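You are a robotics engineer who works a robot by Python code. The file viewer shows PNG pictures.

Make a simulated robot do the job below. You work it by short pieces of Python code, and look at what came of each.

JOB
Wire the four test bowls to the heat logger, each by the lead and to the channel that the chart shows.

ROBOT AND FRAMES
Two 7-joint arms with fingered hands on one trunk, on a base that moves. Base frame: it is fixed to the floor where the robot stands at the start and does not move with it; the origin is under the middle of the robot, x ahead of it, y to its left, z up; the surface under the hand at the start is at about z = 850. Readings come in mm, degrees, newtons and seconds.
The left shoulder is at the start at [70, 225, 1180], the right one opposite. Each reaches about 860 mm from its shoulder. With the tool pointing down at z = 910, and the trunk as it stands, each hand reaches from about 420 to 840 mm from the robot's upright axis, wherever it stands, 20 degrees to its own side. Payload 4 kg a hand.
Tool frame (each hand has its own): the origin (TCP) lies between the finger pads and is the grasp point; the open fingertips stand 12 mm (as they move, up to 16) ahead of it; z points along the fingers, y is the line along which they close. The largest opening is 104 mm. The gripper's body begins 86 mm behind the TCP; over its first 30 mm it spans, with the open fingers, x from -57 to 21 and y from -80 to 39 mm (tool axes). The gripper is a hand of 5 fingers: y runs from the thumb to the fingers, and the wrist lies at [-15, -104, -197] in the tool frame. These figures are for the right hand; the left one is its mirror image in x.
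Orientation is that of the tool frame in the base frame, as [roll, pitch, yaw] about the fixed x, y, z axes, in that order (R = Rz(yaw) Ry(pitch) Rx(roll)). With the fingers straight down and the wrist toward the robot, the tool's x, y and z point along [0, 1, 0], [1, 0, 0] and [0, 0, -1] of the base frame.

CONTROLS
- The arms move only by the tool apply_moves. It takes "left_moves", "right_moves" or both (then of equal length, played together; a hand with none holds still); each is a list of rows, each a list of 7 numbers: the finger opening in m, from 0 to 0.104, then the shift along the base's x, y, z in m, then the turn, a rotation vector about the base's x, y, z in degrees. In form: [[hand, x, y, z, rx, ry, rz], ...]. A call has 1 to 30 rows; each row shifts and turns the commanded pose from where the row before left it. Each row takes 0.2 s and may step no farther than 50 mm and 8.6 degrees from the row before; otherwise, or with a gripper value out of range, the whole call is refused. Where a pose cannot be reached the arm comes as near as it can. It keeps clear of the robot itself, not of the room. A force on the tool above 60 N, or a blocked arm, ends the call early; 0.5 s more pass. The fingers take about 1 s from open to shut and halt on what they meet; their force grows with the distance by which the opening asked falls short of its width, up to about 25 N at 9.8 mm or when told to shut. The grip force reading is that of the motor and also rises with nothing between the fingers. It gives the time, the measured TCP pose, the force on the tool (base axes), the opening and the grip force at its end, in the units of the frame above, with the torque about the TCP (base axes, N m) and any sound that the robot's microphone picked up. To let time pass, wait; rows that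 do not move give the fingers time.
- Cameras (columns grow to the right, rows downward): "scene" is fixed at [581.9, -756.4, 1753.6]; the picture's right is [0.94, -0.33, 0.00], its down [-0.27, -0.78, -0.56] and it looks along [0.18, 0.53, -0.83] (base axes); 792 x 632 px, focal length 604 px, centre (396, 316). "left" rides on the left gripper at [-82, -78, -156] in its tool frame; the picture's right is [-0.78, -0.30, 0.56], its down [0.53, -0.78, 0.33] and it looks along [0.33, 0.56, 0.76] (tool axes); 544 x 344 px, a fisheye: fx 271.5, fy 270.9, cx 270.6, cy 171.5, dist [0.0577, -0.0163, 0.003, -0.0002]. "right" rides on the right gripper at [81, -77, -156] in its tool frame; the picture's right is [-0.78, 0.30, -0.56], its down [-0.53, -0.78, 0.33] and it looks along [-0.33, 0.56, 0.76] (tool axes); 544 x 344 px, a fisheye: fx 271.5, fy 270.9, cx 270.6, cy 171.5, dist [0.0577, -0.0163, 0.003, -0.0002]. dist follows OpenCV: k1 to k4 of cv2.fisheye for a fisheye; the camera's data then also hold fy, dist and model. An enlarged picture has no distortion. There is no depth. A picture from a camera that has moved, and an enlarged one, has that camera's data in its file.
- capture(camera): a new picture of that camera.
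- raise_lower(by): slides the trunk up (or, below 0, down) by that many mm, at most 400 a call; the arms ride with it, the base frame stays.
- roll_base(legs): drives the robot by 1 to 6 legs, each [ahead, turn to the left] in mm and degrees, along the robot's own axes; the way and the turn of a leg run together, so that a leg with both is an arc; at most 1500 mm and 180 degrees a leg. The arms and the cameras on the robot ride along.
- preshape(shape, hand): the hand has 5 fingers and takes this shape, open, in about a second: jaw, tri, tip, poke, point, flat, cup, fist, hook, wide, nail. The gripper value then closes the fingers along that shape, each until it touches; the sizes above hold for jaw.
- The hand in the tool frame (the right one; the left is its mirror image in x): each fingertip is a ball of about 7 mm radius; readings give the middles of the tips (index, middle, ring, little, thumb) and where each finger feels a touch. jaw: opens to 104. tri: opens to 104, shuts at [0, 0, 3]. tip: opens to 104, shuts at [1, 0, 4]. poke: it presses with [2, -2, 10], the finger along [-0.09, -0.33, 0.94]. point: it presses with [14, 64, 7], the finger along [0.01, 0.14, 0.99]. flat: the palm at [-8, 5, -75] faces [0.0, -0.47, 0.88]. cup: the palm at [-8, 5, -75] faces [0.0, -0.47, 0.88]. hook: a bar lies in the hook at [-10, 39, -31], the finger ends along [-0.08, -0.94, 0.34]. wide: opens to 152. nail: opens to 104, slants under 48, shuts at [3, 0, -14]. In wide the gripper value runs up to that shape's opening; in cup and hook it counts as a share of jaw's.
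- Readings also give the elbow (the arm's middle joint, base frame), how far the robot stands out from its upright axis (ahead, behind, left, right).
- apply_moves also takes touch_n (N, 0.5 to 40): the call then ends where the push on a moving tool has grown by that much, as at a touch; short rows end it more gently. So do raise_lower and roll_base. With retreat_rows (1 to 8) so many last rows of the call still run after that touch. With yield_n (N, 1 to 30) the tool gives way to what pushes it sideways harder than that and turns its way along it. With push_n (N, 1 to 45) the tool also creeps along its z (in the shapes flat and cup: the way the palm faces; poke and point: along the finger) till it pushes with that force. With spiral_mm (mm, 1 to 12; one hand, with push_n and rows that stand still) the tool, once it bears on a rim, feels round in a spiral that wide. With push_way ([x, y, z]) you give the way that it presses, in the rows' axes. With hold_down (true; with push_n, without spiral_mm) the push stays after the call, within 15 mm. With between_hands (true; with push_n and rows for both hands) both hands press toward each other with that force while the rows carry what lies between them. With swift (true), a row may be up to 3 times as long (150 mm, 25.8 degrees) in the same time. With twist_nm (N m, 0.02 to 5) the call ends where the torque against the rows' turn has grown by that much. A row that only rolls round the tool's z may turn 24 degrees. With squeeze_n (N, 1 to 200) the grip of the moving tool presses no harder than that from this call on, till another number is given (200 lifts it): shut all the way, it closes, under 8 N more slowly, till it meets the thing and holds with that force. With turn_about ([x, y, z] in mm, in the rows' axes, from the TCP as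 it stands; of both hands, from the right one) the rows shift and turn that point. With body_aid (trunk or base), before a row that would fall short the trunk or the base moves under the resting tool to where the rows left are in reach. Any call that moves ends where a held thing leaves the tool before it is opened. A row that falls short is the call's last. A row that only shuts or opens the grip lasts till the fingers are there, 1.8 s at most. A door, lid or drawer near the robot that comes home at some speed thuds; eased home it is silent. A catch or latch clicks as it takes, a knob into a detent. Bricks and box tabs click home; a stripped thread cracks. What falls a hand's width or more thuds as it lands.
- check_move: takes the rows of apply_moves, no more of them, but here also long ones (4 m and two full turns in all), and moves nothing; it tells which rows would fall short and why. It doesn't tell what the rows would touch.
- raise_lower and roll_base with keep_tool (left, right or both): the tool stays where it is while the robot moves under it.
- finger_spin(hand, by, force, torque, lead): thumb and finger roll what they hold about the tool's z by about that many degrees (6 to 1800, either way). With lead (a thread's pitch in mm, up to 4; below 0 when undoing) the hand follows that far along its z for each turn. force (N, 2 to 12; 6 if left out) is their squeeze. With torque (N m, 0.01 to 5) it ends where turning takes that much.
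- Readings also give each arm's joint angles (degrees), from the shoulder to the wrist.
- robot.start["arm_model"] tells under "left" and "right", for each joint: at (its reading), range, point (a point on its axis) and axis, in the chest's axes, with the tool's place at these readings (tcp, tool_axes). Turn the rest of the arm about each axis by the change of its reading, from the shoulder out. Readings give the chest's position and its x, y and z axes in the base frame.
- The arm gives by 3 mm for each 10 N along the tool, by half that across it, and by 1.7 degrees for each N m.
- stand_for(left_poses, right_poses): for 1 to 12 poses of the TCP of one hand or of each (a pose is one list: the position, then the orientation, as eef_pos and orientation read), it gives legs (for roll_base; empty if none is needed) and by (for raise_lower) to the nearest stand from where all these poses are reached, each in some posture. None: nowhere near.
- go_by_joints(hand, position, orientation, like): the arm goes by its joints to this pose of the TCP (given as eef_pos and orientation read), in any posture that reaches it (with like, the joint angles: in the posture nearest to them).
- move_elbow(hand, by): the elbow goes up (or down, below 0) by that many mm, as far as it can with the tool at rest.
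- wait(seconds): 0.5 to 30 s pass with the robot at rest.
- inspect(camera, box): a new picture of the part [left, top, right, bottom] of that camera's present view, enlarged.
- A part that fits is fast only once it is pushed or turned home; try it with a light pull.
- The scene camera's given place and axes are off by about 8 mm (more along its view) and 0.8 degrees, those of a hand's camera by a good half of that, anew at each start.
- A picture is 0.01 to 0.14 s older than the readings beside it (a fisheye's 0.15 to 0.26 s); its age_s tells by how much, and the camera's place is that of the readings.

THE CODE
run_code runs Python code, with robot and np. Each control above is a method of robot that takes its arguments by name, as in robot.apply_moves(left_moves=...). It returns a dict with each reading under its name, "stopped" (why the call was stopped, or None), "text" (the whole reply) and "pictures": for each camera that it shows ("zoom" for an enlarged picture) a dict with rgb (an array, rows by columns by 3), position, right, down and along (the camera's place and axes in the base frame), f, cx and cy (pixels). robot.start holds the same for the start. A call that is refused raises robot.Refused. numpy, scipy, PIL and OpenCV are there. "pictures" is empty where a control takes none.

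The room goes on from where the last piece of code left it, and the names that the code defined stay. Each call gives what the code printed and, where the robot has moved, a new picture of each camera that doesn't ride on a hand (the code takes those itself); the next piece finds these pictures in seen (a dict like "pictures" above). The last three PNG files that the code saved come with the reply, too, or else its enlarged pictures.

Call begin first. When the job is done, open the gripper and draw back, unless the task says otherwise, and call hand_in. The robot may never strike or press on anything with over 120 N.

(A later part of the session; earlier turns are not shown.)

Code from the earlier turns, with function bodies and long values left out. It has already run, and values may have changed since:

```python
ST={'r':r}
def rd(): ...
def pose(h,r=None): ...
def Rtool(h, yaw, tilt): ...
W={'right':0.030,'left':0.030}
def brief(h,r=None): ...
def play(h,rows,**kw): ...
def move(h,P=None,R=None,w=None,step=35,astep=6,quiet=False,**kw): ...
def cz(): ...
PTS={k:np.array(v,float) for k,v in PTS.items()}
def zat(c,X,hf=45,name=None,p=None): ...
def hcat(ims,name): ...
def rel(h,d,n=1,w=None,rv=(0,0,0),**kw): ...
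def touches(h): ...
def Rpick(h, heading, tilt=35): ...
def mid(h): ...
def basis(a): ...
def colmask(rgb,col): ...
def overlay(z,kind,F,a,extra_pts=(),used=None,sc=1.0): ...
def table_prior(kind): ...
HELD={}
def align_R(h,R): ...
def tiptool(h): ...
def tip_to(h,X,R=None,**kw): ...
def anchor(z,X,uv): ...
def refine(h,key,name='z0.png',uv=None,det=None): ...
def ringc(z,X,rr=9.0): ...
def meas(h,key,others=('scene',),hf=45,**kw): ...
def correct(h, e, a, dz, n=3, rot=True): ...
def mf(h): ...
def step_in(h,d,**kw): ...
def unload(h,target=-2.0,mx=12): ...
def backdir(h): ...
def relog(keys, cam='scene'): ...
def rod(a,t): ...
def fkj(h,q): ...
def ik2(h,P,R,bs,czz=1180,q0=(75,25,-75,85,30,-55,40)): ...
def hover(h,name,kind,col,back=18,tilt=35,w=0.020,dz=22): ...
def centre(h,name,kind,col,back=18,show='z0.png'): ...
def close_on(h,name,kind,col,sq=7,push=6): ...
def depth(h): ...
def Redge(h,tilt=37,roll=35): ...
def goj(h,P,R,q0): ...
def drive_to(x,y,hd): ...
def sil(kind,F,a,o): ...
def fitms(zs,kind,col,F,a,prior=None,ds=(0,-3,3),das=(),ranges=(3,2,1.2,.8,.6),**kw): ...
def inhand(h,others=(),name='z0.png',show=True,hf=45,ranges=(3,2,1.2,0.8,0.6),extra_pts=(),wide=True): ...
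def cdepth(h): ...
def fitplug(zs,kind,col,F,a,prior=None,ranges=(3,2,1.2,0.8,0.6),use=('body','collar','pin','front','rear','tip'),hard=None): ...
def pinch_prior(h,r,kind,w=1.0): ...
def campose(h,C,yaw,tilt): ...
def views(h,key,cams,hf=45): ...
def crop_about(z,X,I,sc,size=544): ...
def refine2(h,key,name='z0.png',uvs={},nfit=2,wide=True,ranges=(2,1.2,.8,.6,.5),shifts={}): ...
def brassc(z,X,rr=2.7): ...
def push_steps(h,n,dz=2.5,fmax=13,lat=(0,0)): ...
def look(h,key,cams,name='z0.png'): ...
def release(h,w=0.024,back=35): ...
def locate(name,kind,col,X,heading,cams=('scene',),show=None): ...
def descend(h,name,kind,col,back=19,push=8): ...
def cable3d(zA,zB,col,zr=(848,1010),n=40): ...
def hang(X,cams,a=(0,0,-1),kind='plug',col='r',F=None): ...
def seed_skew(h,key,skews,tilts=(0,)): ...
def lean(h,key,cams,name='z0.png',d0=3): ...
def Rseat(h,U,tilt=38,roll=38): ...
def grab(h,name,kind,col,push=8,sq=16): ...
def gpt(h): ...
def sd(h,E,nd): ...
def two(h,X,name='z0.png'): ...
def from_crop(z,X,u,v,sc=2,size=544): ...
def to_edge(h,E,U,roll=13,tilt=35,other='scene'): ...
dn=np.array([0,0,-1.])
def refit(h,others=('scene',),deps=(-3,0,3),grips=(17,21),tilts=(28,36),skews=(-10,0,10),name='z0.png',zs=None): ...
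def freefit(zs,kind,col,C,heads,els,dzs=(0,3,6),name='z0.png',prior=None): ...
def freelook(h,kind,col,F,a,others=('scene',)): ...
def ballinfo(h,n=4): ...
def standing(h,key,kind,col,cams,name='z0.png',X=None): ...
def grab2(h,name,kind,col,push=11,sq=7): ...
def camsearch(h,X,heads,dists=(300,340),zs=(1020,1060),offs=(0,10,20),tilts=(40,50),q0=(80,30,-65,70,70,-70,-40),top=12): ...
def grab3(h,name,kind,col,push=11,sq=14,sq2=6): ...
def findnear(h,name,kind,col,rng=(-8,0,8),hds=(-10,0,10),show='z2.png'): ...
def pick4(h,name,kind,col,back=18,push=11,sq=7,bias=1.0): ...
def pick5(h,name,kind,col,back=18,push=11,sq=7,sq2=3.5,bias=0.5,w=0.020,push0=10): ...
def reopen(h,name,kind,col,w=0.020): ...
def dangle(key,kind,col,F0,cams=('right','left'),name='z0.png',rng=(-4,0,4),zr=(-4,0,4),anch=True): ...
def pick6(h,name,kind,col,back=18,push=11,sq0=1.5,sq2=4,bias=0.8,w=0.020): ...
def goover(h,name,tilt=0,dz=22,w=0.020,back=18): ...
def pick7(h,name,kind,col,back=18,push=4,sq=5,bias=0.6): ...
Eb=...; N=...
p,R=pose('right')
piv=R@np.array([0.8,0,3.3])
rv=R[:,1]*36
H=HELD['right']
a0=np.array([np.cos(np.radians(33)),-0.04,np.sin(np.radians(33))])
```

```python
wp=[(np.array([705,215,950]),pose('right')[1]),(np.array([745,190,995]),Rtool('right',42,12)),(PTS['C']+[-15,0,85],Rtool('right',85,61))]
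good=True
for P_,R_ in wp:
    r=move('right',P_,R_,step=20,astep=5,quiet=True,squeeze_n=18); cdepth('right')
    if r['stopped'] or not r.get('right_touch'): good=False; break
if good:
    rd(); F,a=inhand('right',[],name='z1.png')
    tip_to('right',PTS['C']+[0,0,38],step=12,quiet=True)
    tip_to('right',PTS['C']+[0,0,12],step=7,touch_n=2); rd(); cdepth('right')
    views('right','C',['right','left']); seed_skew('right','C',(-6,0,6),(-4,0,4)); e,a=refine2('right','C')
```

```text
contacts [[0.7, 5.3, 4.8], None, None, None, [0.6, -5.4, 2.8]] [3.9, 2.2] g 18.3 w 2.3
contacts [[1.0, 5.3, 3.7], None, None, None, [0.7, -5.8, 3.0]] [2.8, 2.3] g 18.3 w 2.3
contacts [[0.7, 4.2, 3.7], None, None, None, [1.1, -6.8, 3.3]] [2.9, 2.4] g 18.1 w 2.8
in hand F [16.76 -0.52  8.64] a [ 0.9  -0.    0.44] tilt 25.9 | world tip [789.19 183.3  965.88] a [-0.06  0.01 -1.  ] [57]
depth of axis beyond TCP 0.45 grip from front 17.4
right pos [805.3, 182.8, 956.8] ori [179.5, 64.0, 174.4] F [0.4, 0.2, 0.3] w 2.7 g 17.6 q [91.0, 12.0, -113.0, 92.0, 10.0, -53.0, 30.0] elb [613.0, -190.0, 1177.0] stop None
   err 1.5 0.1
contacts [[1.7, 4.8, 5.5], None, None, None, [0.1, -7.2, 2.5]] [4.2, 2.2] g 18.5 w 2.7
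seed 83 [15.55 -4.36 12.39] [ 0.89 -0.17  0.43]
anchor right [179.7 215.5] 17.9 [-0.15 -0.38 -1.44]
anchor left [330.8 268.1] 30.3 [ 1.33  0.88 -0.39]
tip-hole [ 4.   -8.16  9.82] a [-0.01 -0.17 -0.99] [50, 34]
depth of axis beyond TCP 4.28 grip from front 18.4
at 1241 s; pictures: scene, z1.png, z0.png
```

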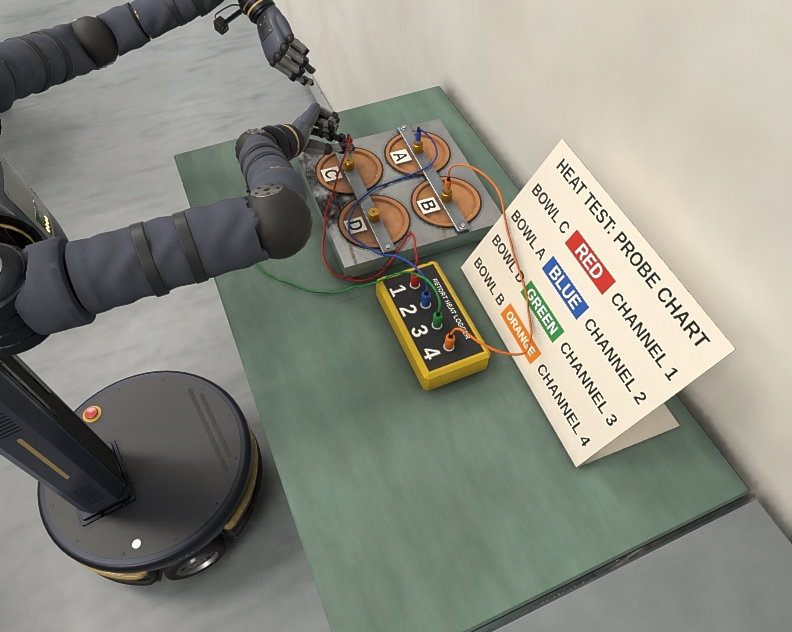

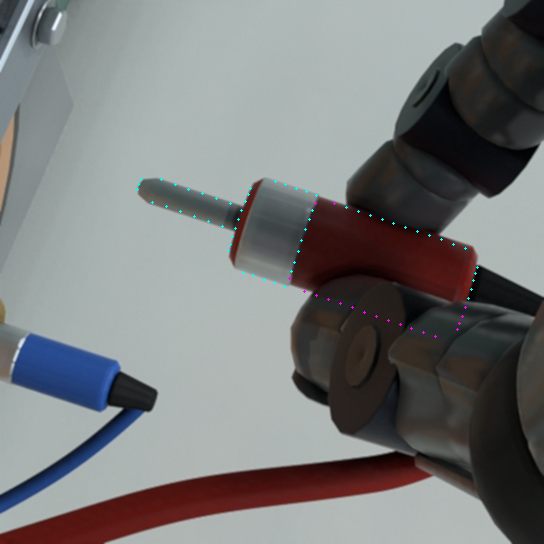

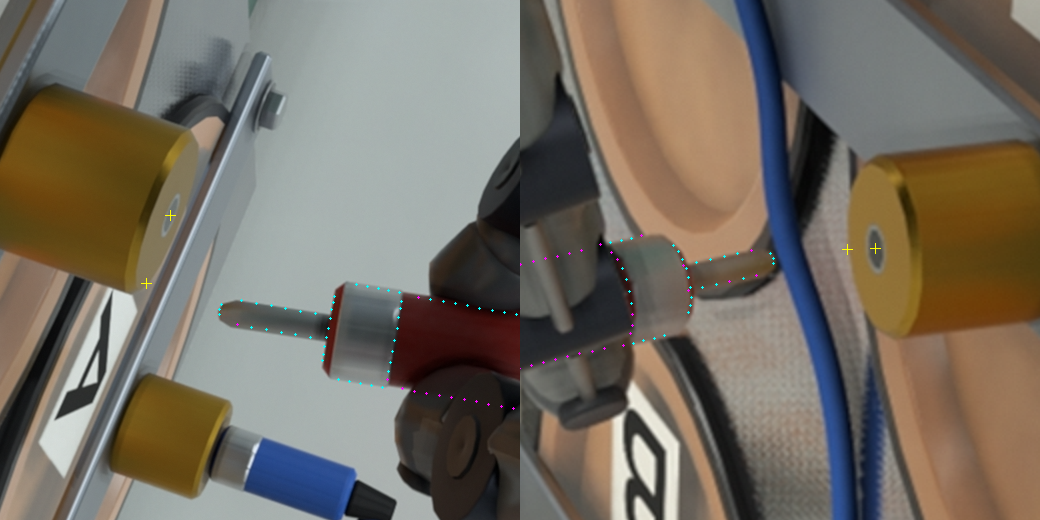

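```python
rel('right',(0,0,0),n=4,squeeze_n=9); rd(); ballinfo('right',2)
views('right','C',['right','left']); seed_skew('right','C',(-10,-5,0),(-4,0,4)); e,a=refine2('right','C')
```

```text
balls [[1.9, 8.1, 5.9], [-0.5, -13.1, 3.0]] dist 21.5 n [4.5 2.9] contacts n [4.1 4. ] axis 4.3 w 1.1 g 8.8
seed 68 [16.56 -6.51 10.98] [ 0.9  -0.25  0.36]
anchor right [185.  195.8] 17.9 [-0.08 -0.52 -1.32]
anchor left [331.2 261.5] 30.8 [ 1.33  0.88 -0.39]
tip-hole [  4.47 -10.18   9.85] a [-0.01 -0.22 -0.98] [48, 29]
depth of axis beyond TCP 4.57 grip from front 19.2
at 1243 s; pictures: scene, z0.png
```

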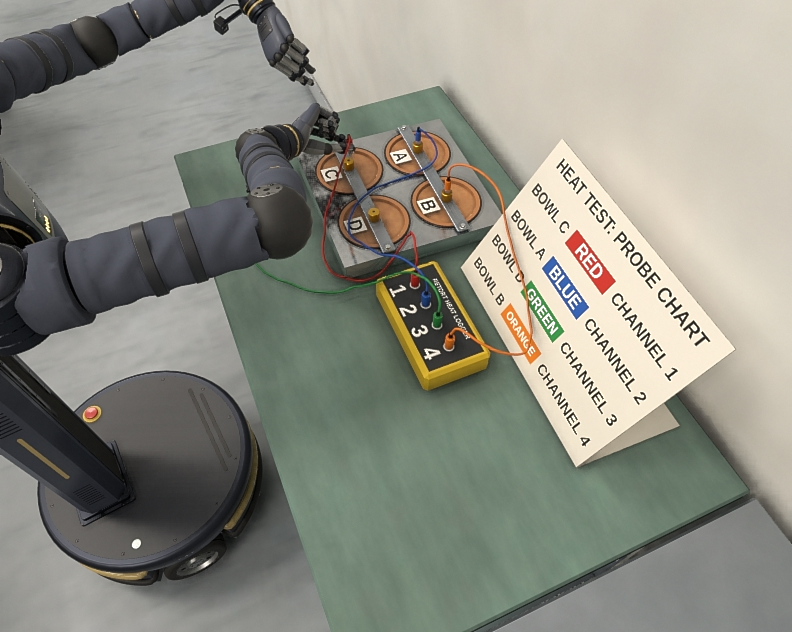

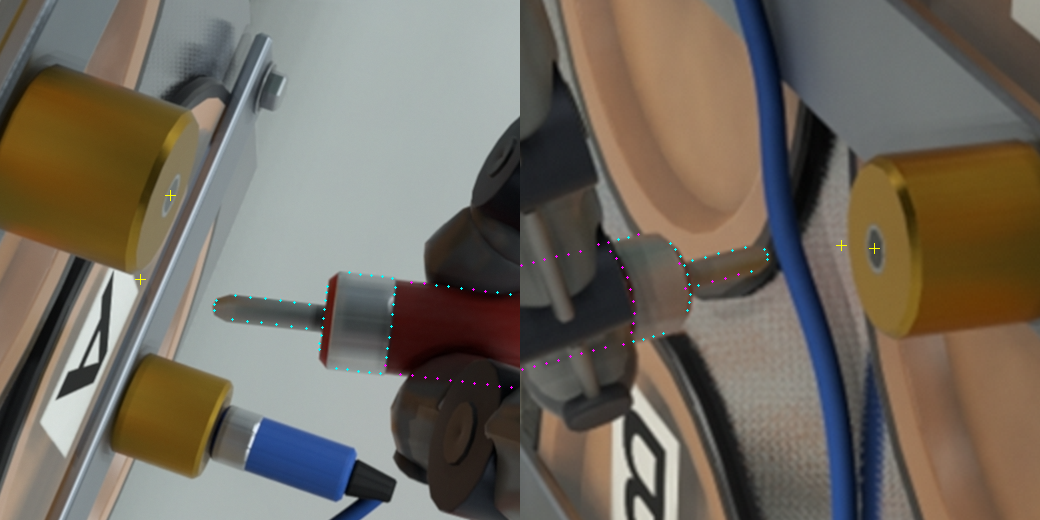

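```python
a_=a*np.array([1,0.9,1]); a_/=np.linalg.norm(a_)
correct('right',e,a_,-(e[2]-6),n=5,rot=True); rel('right',(0,0,0),n=2); rd(); cdepth('right'); brief('right')
views('right','C',['right','left']); seed_skew('right','C',(-18,-13,-8),(-4,0,4)); e,a=refine2('right','C')
```

```text
contacts [[0.8, 3.2, 5.5], None, None, None, [0.1, -8.1, 4.4]] [4.6, 3.9] g 9.2 w 1.1
right pos [800.8, 185.9, 954.8] ori [155.4, 61.7, 152.8] F [0.01, -0.47, 0.37] w 1.1 g 9.2 q [85.0, 15.0, -110.0, 94.0, -5.0, -54.0, 41.0] elb [616.0, -210.0, 1143.0] stop None
seed 58 [18.27 -6.82  8.08] [ 0.92 -0.28  0.27]
anchor right [176.7 234.3] 14.9 [ 0.29 -0.87  0.23]
anchor left [318.9 268. ] 30.8 [ 1.33  0.88 -0.39]
tip-hole [-7.28 -2.17  8.01] a [-0.17 -0.07 -0.98] [41, 18]
depth of axis beyond TCP 2.51 grip from front 20.0
at 1246 s; pictures: scene, z0.png
```

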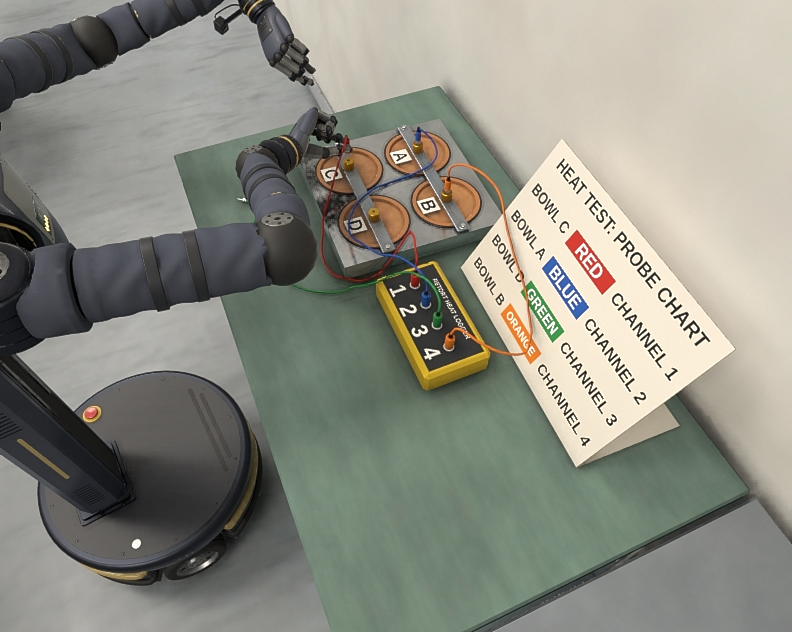

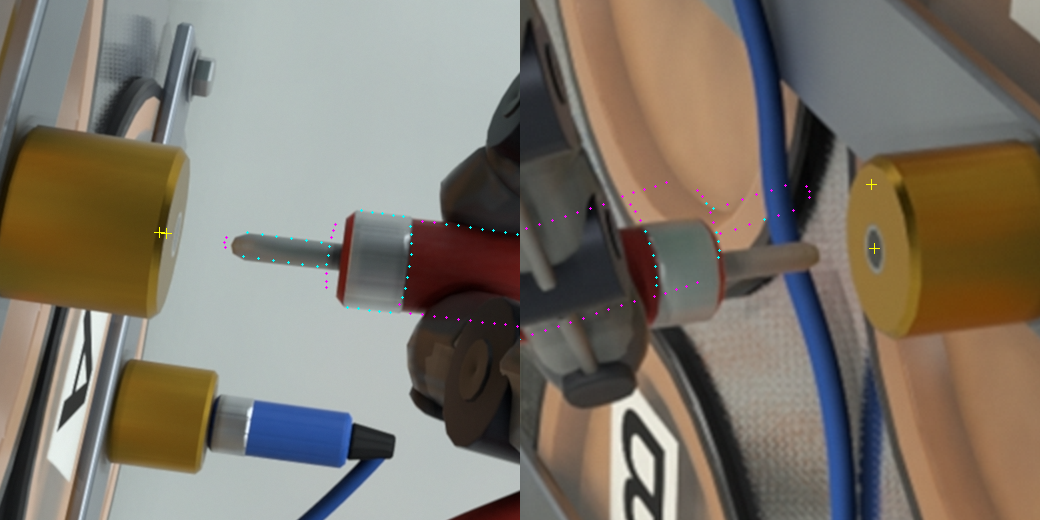

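```python
rel('right',(-0.3,0.6,-4.5),n=3); rel('right',(0,0,0),n=2); rd(); cdepth('right'); print(mf('right'))
F,a,e=dangle('C','probe','r',PTS['C']+[0,0,16.3],rng=(0,),zr=(-1,1))
```

```text
contacts [[0.6, 4.0, 5.0], None, None, None, [0.4, -8.0, 4.2]] [4.6, 3.9] g 9.5 w 1.1
[-0.19  0.08 -0.07]
anchor right [185.6 231.2] 14.9 [ 0.42 -1.56 -0.65]
anchor left [318.5 268.1] 30.5 [ 1.33  0.88 -0.39]
F [799.33 182.37 929.03] tip-hole [-8.31 -2.3   2.93] a [-0.2  -0.08 -0.98] [39, 19]
at 1248 s; pictures: scene, z0.png
```

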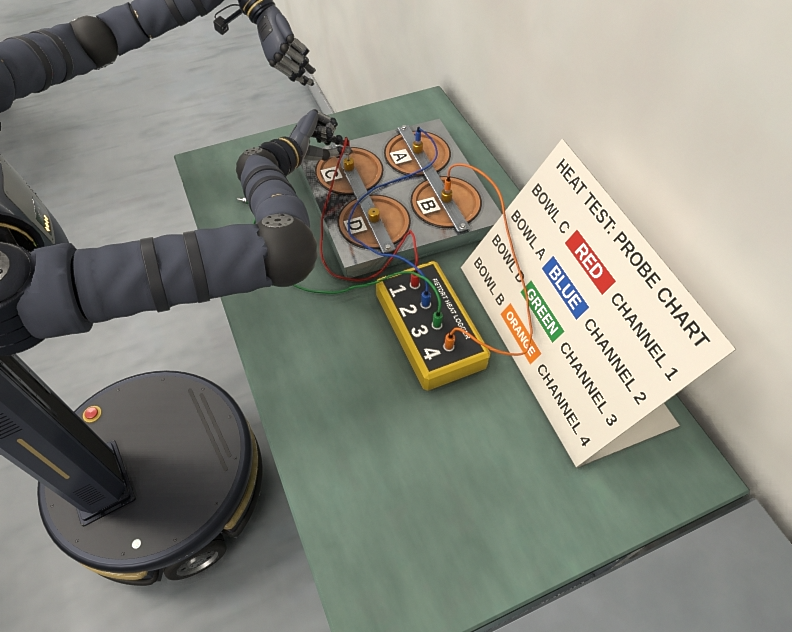

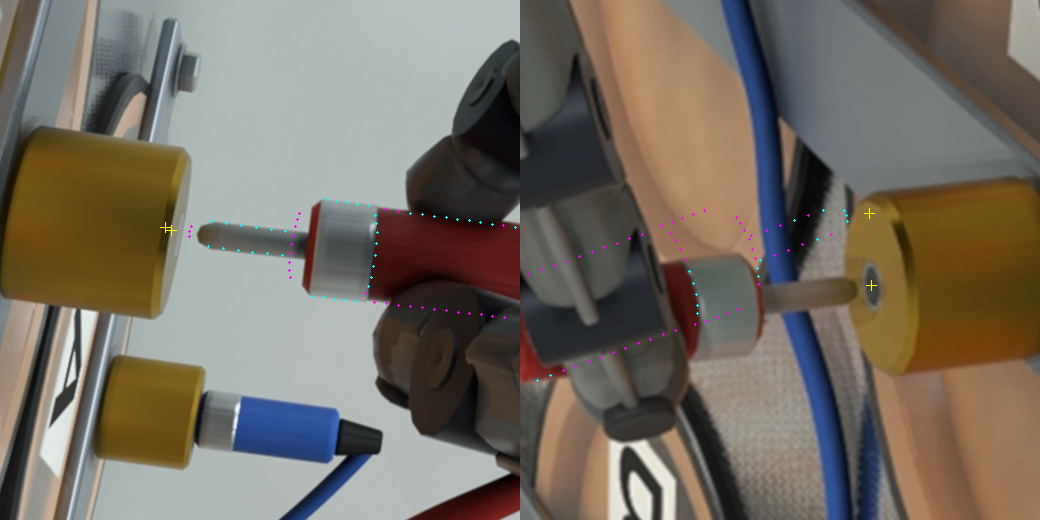

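```python
p0=pose('right')[0].copy()
r=rel('right',(0,0,-9),n=9,touch_n=3)
print(pose('right')[0]-p0, mf('right'))
cdepth('right')
look('right','C',['right','left'])
```

```text
[-0.4  0.2 -7.3] [-0.2  0.2  3. ]
contacts [[1.6, 3.8, 5.0], None, None, None, [-0.3, -7.1, 4.1]] [4.3, 4.0] g 9.0 w 1.3
at 1250 s; pictures: scene, z0.png
```

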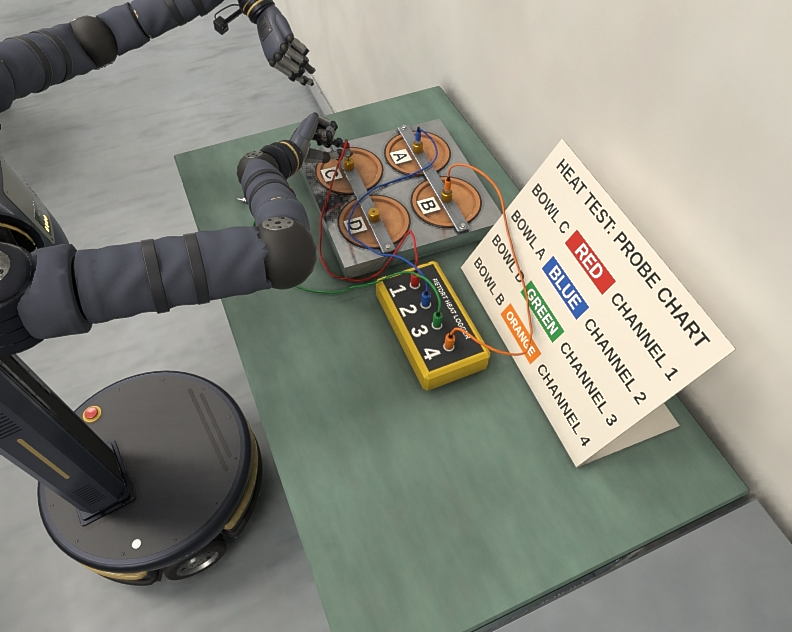

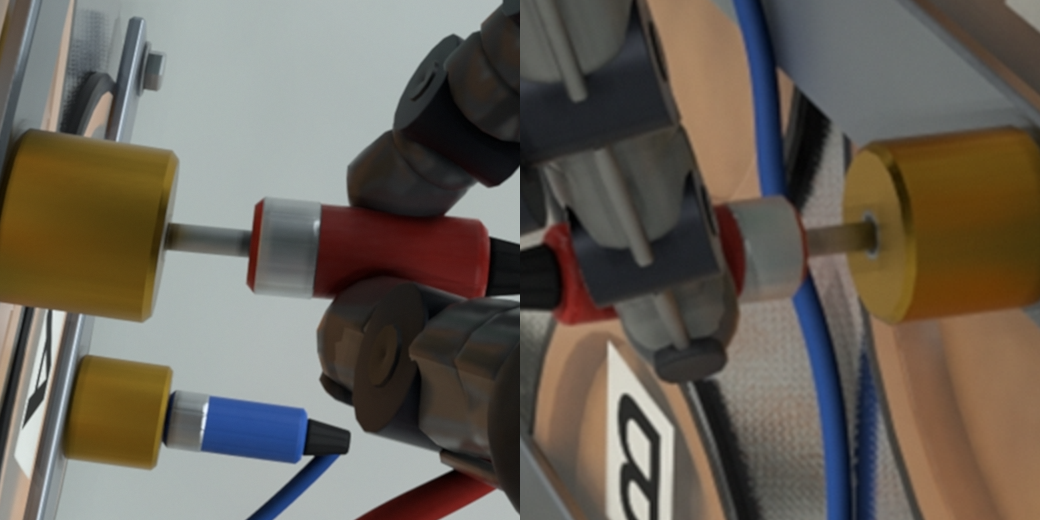

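```python
for sq in (12,14,16):
    r=step_in('right',(0,0,-2.0),squeeze_n=sq); cdepth('right')
    if r['stopped'] or not r.get('right_touch'): break
look('right','C',['right','left'])
```

```text
z [800.7 188.7 941.9] F [0.47 1.44 3.07] w 0.1 g 12.1
contacts [[8.5, 4.1, 4.1], None, None, None, [-1.0, -3.7, 1.6]] [1.5, 1.8] g 12.1 w 0.1
z [800.7 187.9 937.5] F [-1.11  0.92  0.9 ] w 0.0 g 14.1
contacts [[1.0, 3.4, 3.6], None, None, None, [-4.2, -5.7, 3.8]] [3.2, 4.8] g 14.1 w 0.0
z [798.8 188.2 936.9] F [-0.82  1.34  2.17] w 0.0 g 15.8
contacts [[1.2, 5.5, 4.0], None, None, None, [-6.9, -5.4, 3.3]] [3.5, 5.1] g 15.8 w 0.0
at 1253 s; pictures: scene, z0.png
```

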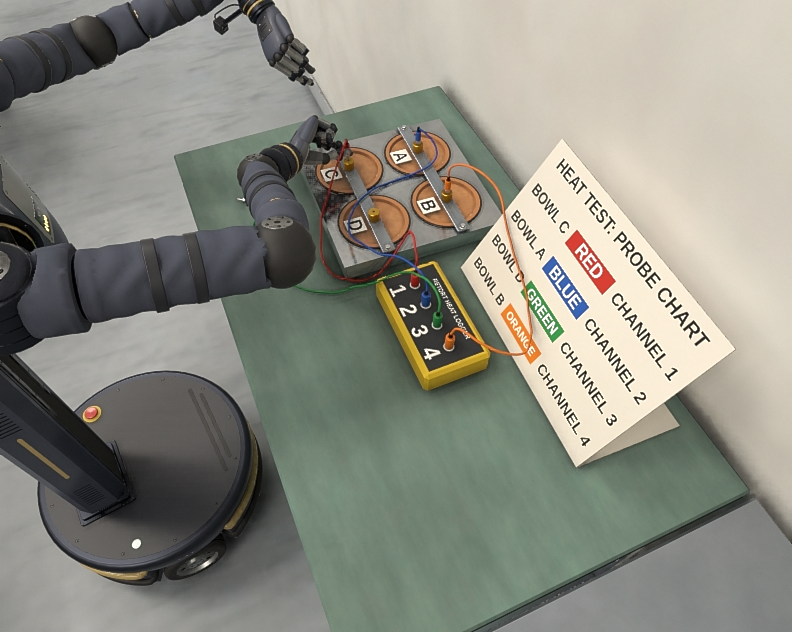

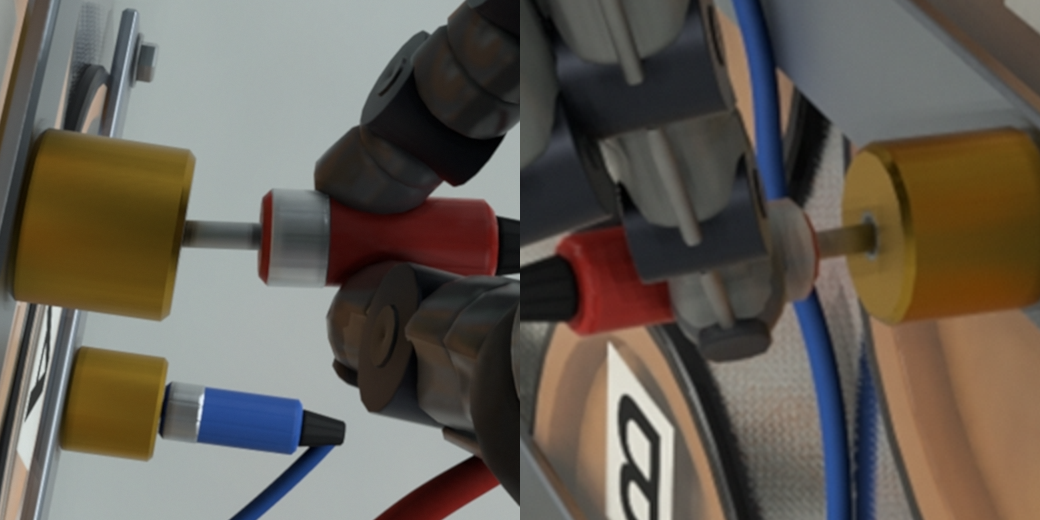

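```python
step_in('right',(0.5,-0.8,0.6),squeeze_n=4); cdepth('right')
rel('right',(0,0,0),n=4,w=0.014); rd(); print(touches('right'),mf('right'),ST['r']['right_fingertips'][0],ST['r']['right_fingertips'][4]); brief('right')
look('right','C',['right','left'])
```

```text
z [800.4 187.2 936.7] F [-0.94  0.75  2.98] w 0.0 g 4.8
contacts [[0.7, 2.3, 4.1], None, None, None, [-3.2, -8.8, 3.8]] [3.7, 4.5] g 4.8 w 0.0
{} [-0.21 -0.04 -0.02] [1.1, 13.5, 3.8] [0.0, -14.4, 3.2]
right pos [800.3, 187.8, 935.3] ori [155.3, 61.6, 152.8] F [-0.21, -0.04, -0.02] w 15.1 g 0.0 q [83.0, 14.0, -110.0, 92.0, -8.0, -53.0, 43.0] elb [616.0, -208.0, 1130.0] stop None
at 1256 s; pictures: scene, z0.png
```

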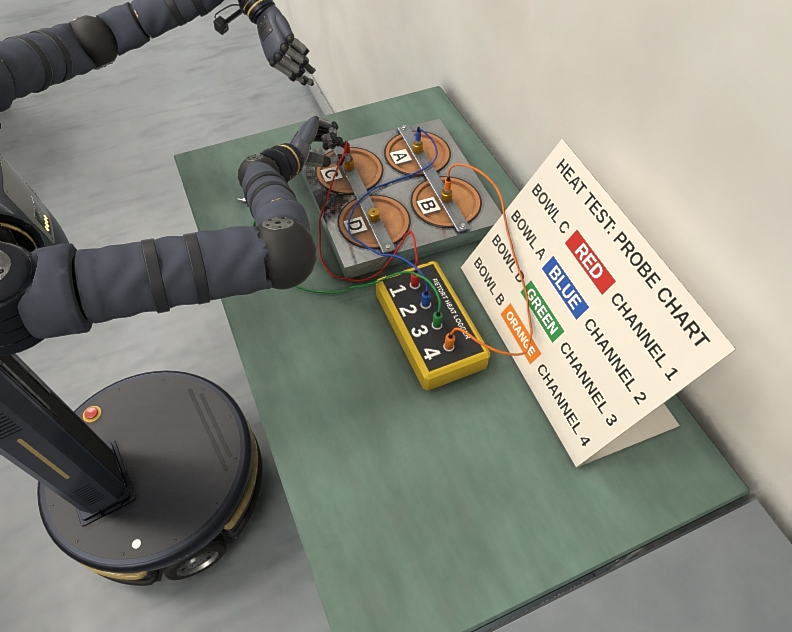

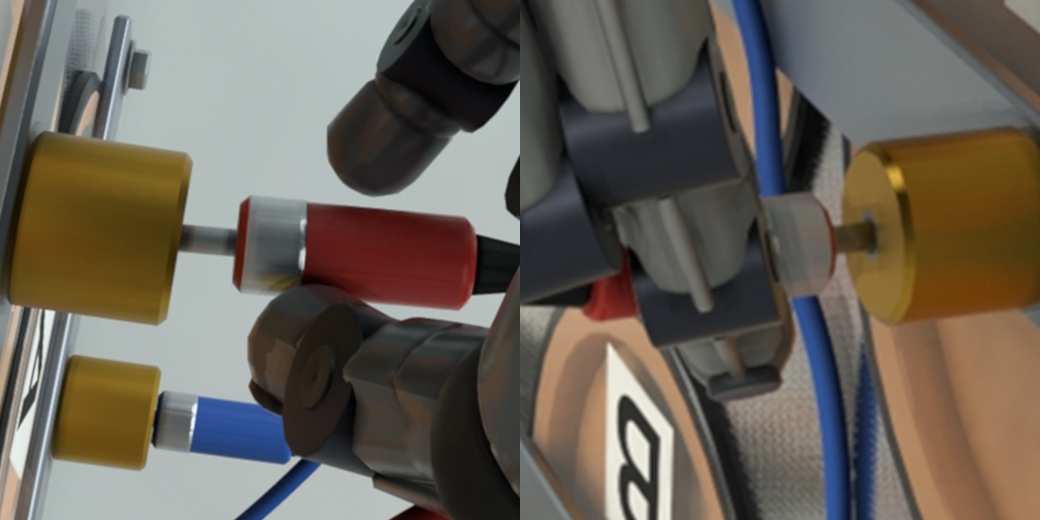

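```python
rel('right',(0,0,0),n=2,w=0.024)
R=Rtool('right',85,58)
move('right',np.array([802.5,185.3,941.5]),R,step=3,astep=3,touch_n=2); rel('right',(0,0,0),n=2); rd(); print(touches('right'))
def inpinch(h,key,kind,col,zf,name='z0.png'):
    # where the standing part's axis lies in the tool frame, by the hand's own camera anchored on the post, part taken as upright over the hole
    X=PTS[key]; p,R=pose(h); z=zat(h,X+[0,0,16],45); z=dict(z); z['zmin']=X[2]+.5; best=None
    for dz in (-2,0,2):
      for dy in (-2,0,2):
        F,a,used=fitplug([z],kind,col,np.r_[X[0],X[1]+dy,zf+dz],np.array([0,0,-1.]),lambda F,a:[a[0]/.03,a[1]/.03,(F[0]-X[0])/0.7],ranges=(2.5,1.2,.7))
        if best is None or used[0].sum()>best[0]: best=(used[0].sum(),F,a,used)
    n,F,a,used=best; HELD[h]=dict(kind=kind,col=col,F=R.T@(F-p),a=R.T@a); print('F',F,'a',a,n,'axis at pinch',gpt(h)); depth(h)
    zl=zat('left',X+[0,0,16],45)
    hcat([crop_about(z,X+[0,0,16],overlay(z,kind,F,a,[X],used[0],sc=1),1,520),crop_about(zl,X+[0,0,16],overlay(zl,None,None,None,sc=2),2,520)],name)
inpinch('right','C','probe','r',919.5); print(ST['r']['right_fingertips'][0],ST['r']['right_fingertips'][4])
```

```text
right pos [802.6, 184.6, 942.0] ori [-180.0, 58.3, 175.2] F [0.1, 0.2, 0.0] w 23.7 g 0.1 q [91.0, 12.0, -113.0, 90.0, 15.0, -49.0, 30.0] elb [617.0, -193.0, 1180.0] stop None
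   err 0.9 0.4
{}
F [805.64 183.26 919.76] a [-0.   -0.03 -1.  ] 61 axis at pinch [-0.06 -0.18  3.39]
depth of axis beyond TCP 2.91 grip from front 20.5
[-0.3, 18.8, 4.1] [-0.4, -19.6, 2.3]
at 1260 s; pictures: scene, z0.png
```

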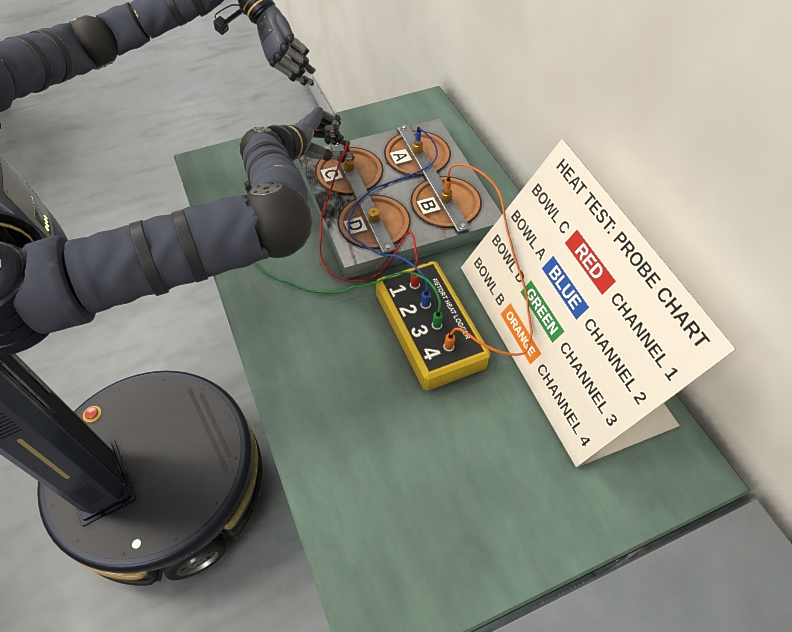

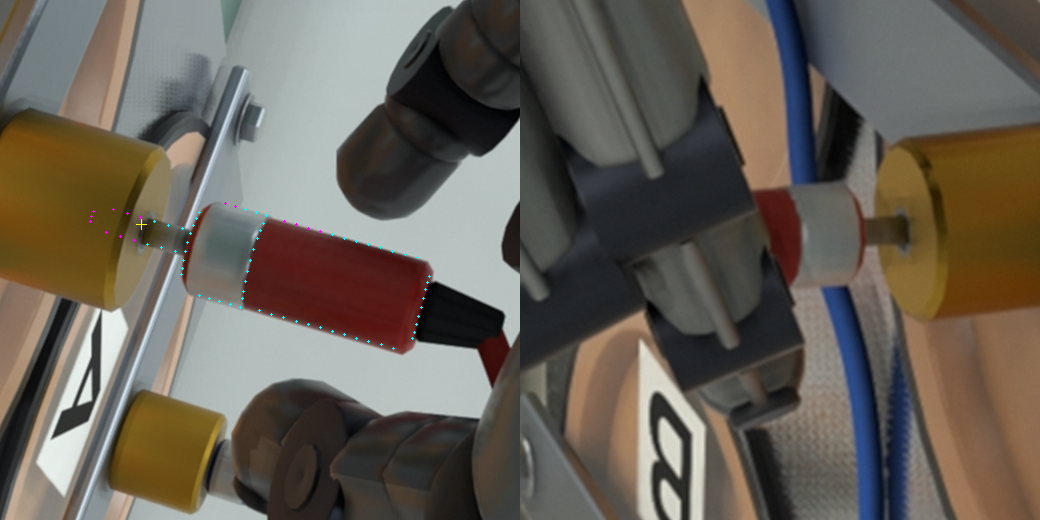

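```python
rel('right',(1.8,0.2,0),n=2); rel('right',(0,0,0),n=4,w=0.0,squeeze_n=5); print(pose('right')[0],mf('right')); HELD['right']['F']=HELD['right']['F']-pose('right')[1].T@np.array([1.8,0.2,0]); ballinfo('right',3)
look('right','C',['right','left'])
```

```text
[804.5 184.9 942.4] [ 0.44 -0.06  0.25]
balls [[0.9, 8.8, 5.0], [-0.2, -8.5, 2.9]] dist 17.5 n [3.8 2.6] contacts n [-0.  -0.8] axis 1.1 w 0.0 g 5.1
at 1264 s; pictures: scene, z0.png
```

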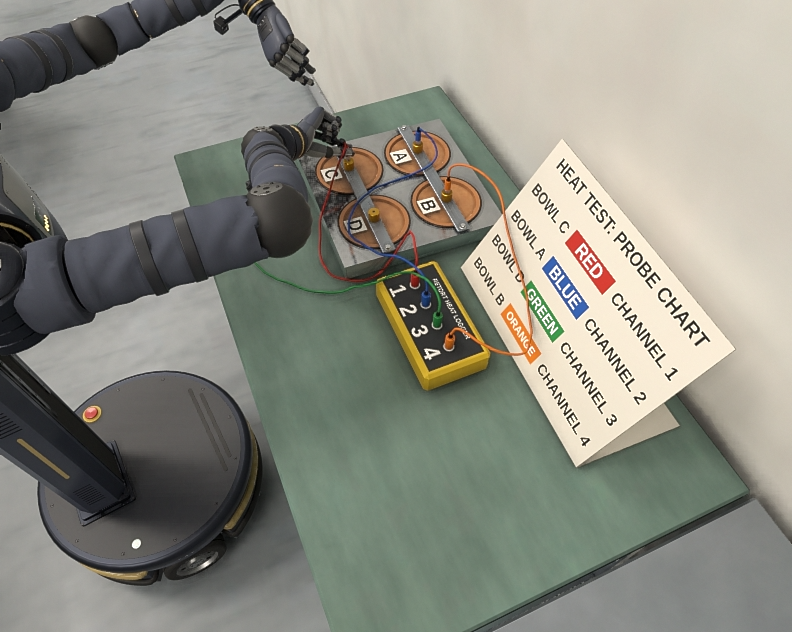

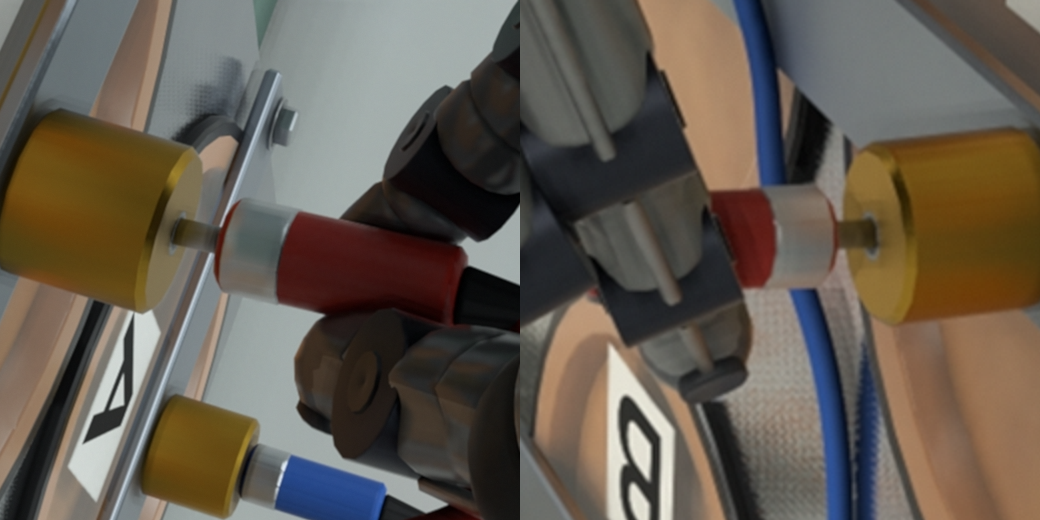

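```python
rel('right',(0,0,0),n=3,w=0.018); rel('right',(-2.6,-0.2,-1.0),n=2); rel('right',(0,0,0),n=4,w=0.0,squeeze_n=5); print(pose('right')[0],mf('right')); ballinfo('right',3)
look('right','C',['right','left'])
```

```text
[801.3 183.8 941.4] [0.   0.27 0.37]
balls [[0.9, 9.5, 5.2], [-0.3, -12.0, 4.6]] dist 21.5 n [3.9 4.1] contacts n [3.  2.3] axis 1.1 w 0.2 g 4.7
at 1269 s; pictures: scene, z0.png
```

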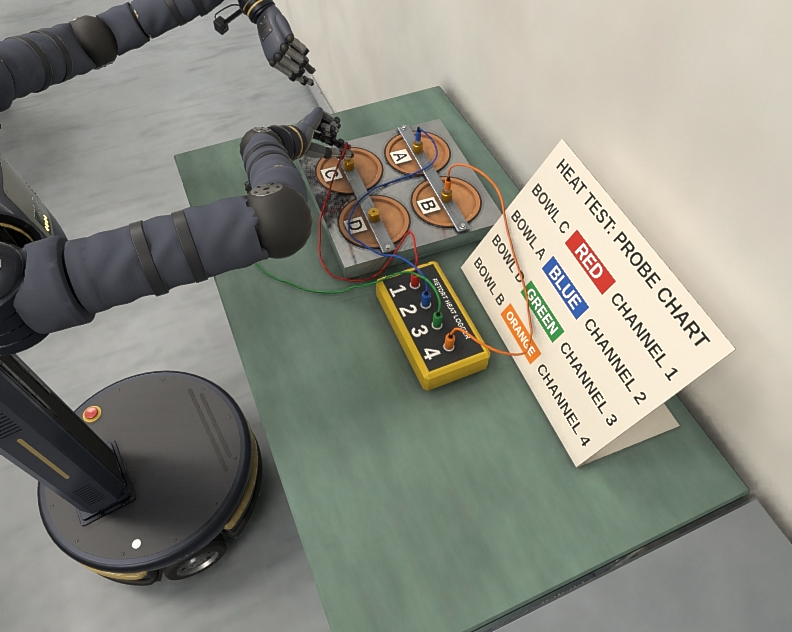

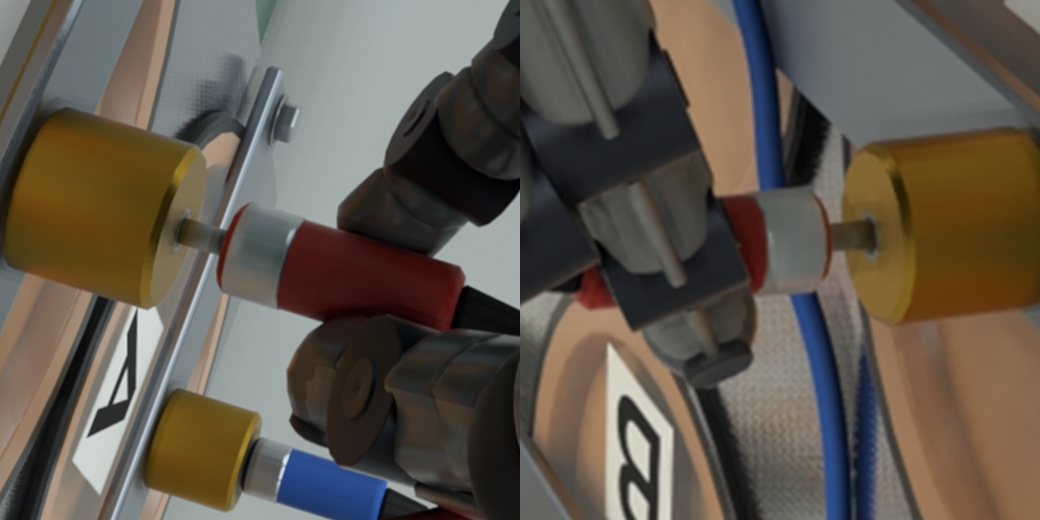

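```python
step_in('right',(0.6,0.3,-1.0),squeeze_n=12); cdepth('right')
for sq in (16,18,18,18):
    r=step_in('right',(0,0,-2.0),squeeze_n=sq); cdepth('right')
    if r['stopped'] or not r.get('right_touch') or 'snap' in r['text']: break
look('right','C',['right','left'])
```

```text
z [803.3 183.7 940.6] F [0.41 1.05 2.85] w 0.2 g 11.5
contacts [[2.5, 6.3, 4.8], None, None, None, [1.0, -5.5, 2.0]] [2.8, 1.2] g 11.5 w 0.2
z [802.3 183.9 940.6] F [0.18 1.03 4.64] w 0.2 g 15.8
contacts [[1.2, 5.6, 3.6], None, None, None, [-0.3, -5.3, 1.7]] [2.4, 1.6] g 15.8 w 0.2
z [802.3 186.2 940.8] F [1.36 1.05 6.23] w 0.2 g 18.6
contacts [[1.3, 6.0, 4.7], None, None, None, [-0.6, -4.4, 1.2]] [3.3, 1.3] g 18.6 w 0.2
z [802.1 185.7 939.1] F [1.13 1.24 8.83] w 0.2 g 18.1
contacts [[1.6, 5.3, 3.9], None, None, None, [-0.7, -5.1, 2.4]] [2.5, 2.4] g 18.1 w 0.2
z [802.  185.8 938.7] F [1.41 1.07 9.79] w 0.2 g 17.8
contacts [[1.1, 5.3, 3.7], None, None, None, [-1.7, -4.7, 1.7]] [2.6, 2.3] g 17.8 w 0.2
at 1275 s; pictures: scene, z0.png
```

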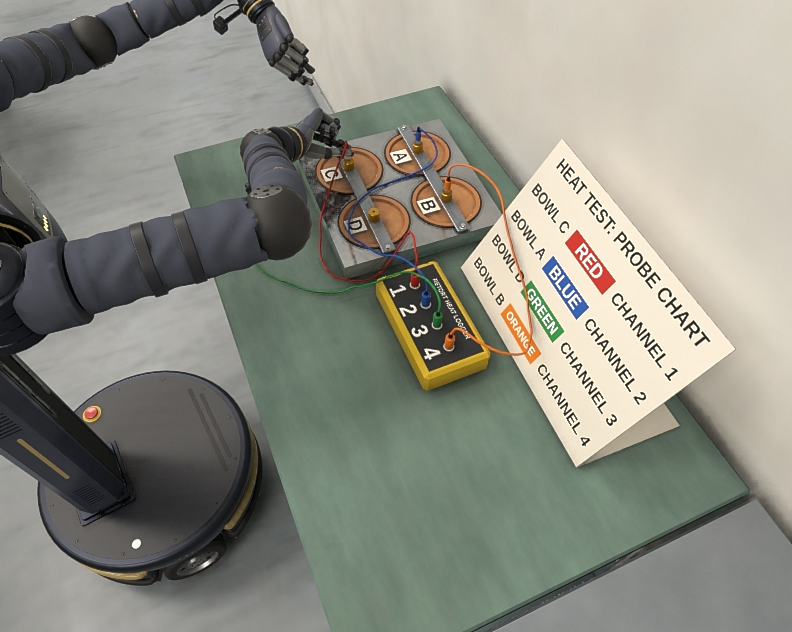

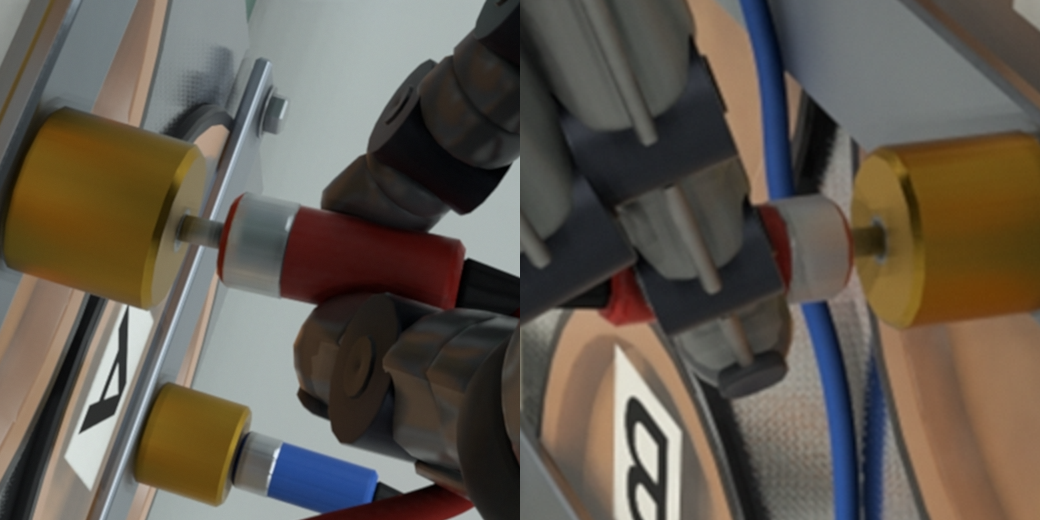

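```python
r=step_in('right',(0,-1.3,-1.0),squeeze_n=20); cdepth('right')
for i in range(3):
    if r['stopped'] or not r.get('right_touch') or 'snap' in r['text'] or mf('right')[2]>13: break
    r=step_in('right',(0,-0.3,-1.6)); cdepth('right')
look('right','C',['right','left'])
```

```text
z [802.  185.4 936.4] F [ 1.89  1.65 10.42] w 0.2 g 20.2
contacts [[0.5, 6.0, 4.3], None, None, None, [-2.6, -3.6, 2.0]] [3.4, 3.1] g 20.2 w 0.2
z [801.9 185.2 935.9] F [ 1.91  2.22 10.8 ] w 0.2 g 20.4
contacts [[0.9, 6.7, 5.4], None, None, None, [-1.7, -4.2, 1.7]] [4.1, 2.3] g 20.4 w 0.2
z [802.4 185.4 936. ] F [ 1.24  1.06 12.42] w 0.2 g 19.9
contacts [[0.8, 5.7, 4.8], None, None, None, [-2.8, -4.5, 1.9]] [3.7, 3.1] g 19.9 w 0.2
z [802.8 184.7 934.3] F [ 1.32  0.9  13.72] w 0.2 g 20.2
contacts [[1.0, 5.5, 5.9], None, None, None, [-2.4, -4.6, 1.8]] [4.5, 2.8] g 20.2 w 0.2
at 1279 s; pictures: scene, z0.png
```

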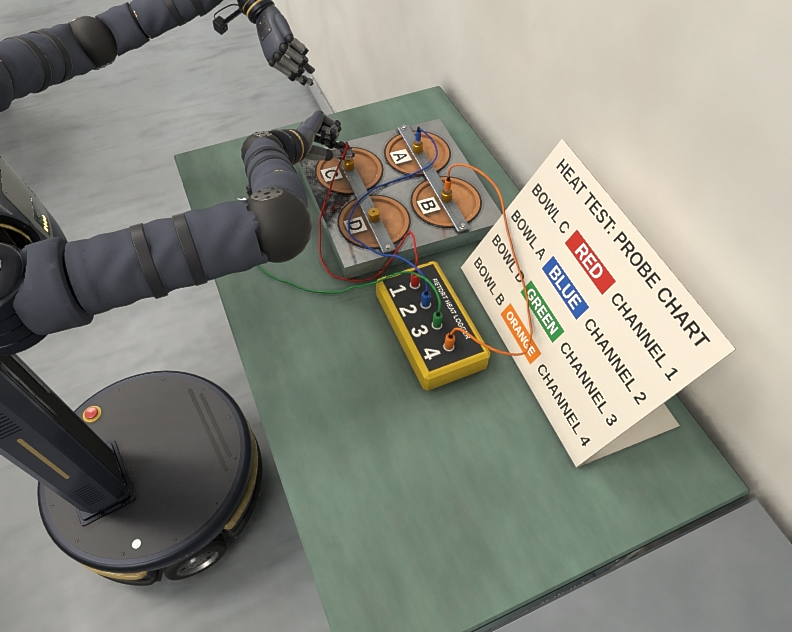

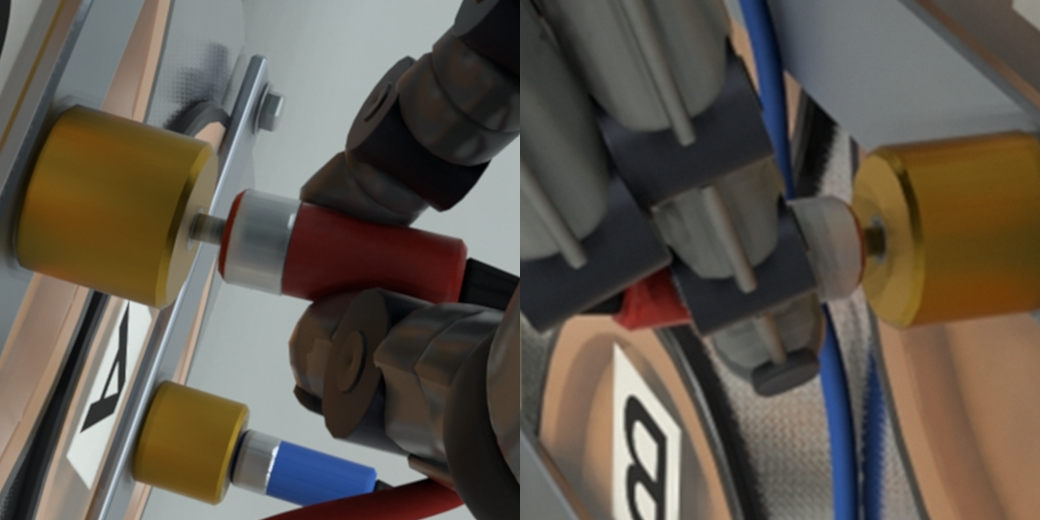

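```python
f=mf('right')[2]; up=max(0,(f-2.0)*0.72)
rows=[[0.0,0,0,up/2000,0,0,0]]*2+[[0.0,0,0,0,0,0,0]]+[[0.018,0,0,0,0,0,0]]*3
W['right']=0.018; play('right',rows,squeeze_n=8); brief('right')
p=pose('right')[0]
rel('right',(0,0,938.5-p[2]),n=2); rel('right',(0,0,0),n=2); rd(); print(pose('right')[0])
inpinch('right','C','probe','r',916.5)
```

```text
right pos [802.8, 181.9, 935.1] ori [179.9, 57.9, 175.0] F [0.85, 0.82, 1.0] w 19.8 g 0.1 q [92.0, 12.0, -114.0, 90.0, 15.0, -48.0, 31.0] elb [616.0, -192.0, 1178.0] stop None
[802.3 182.  938.2]
F [805.65 184.47 916.77] a [-0.02 -0.   -1.  ] 59 axis at pinch [-0.33  2.87  3.88]
depth of axis beyond TCP 3.49 grip from front 19.7
at 1283 s; pictures: scene, z0.png
```

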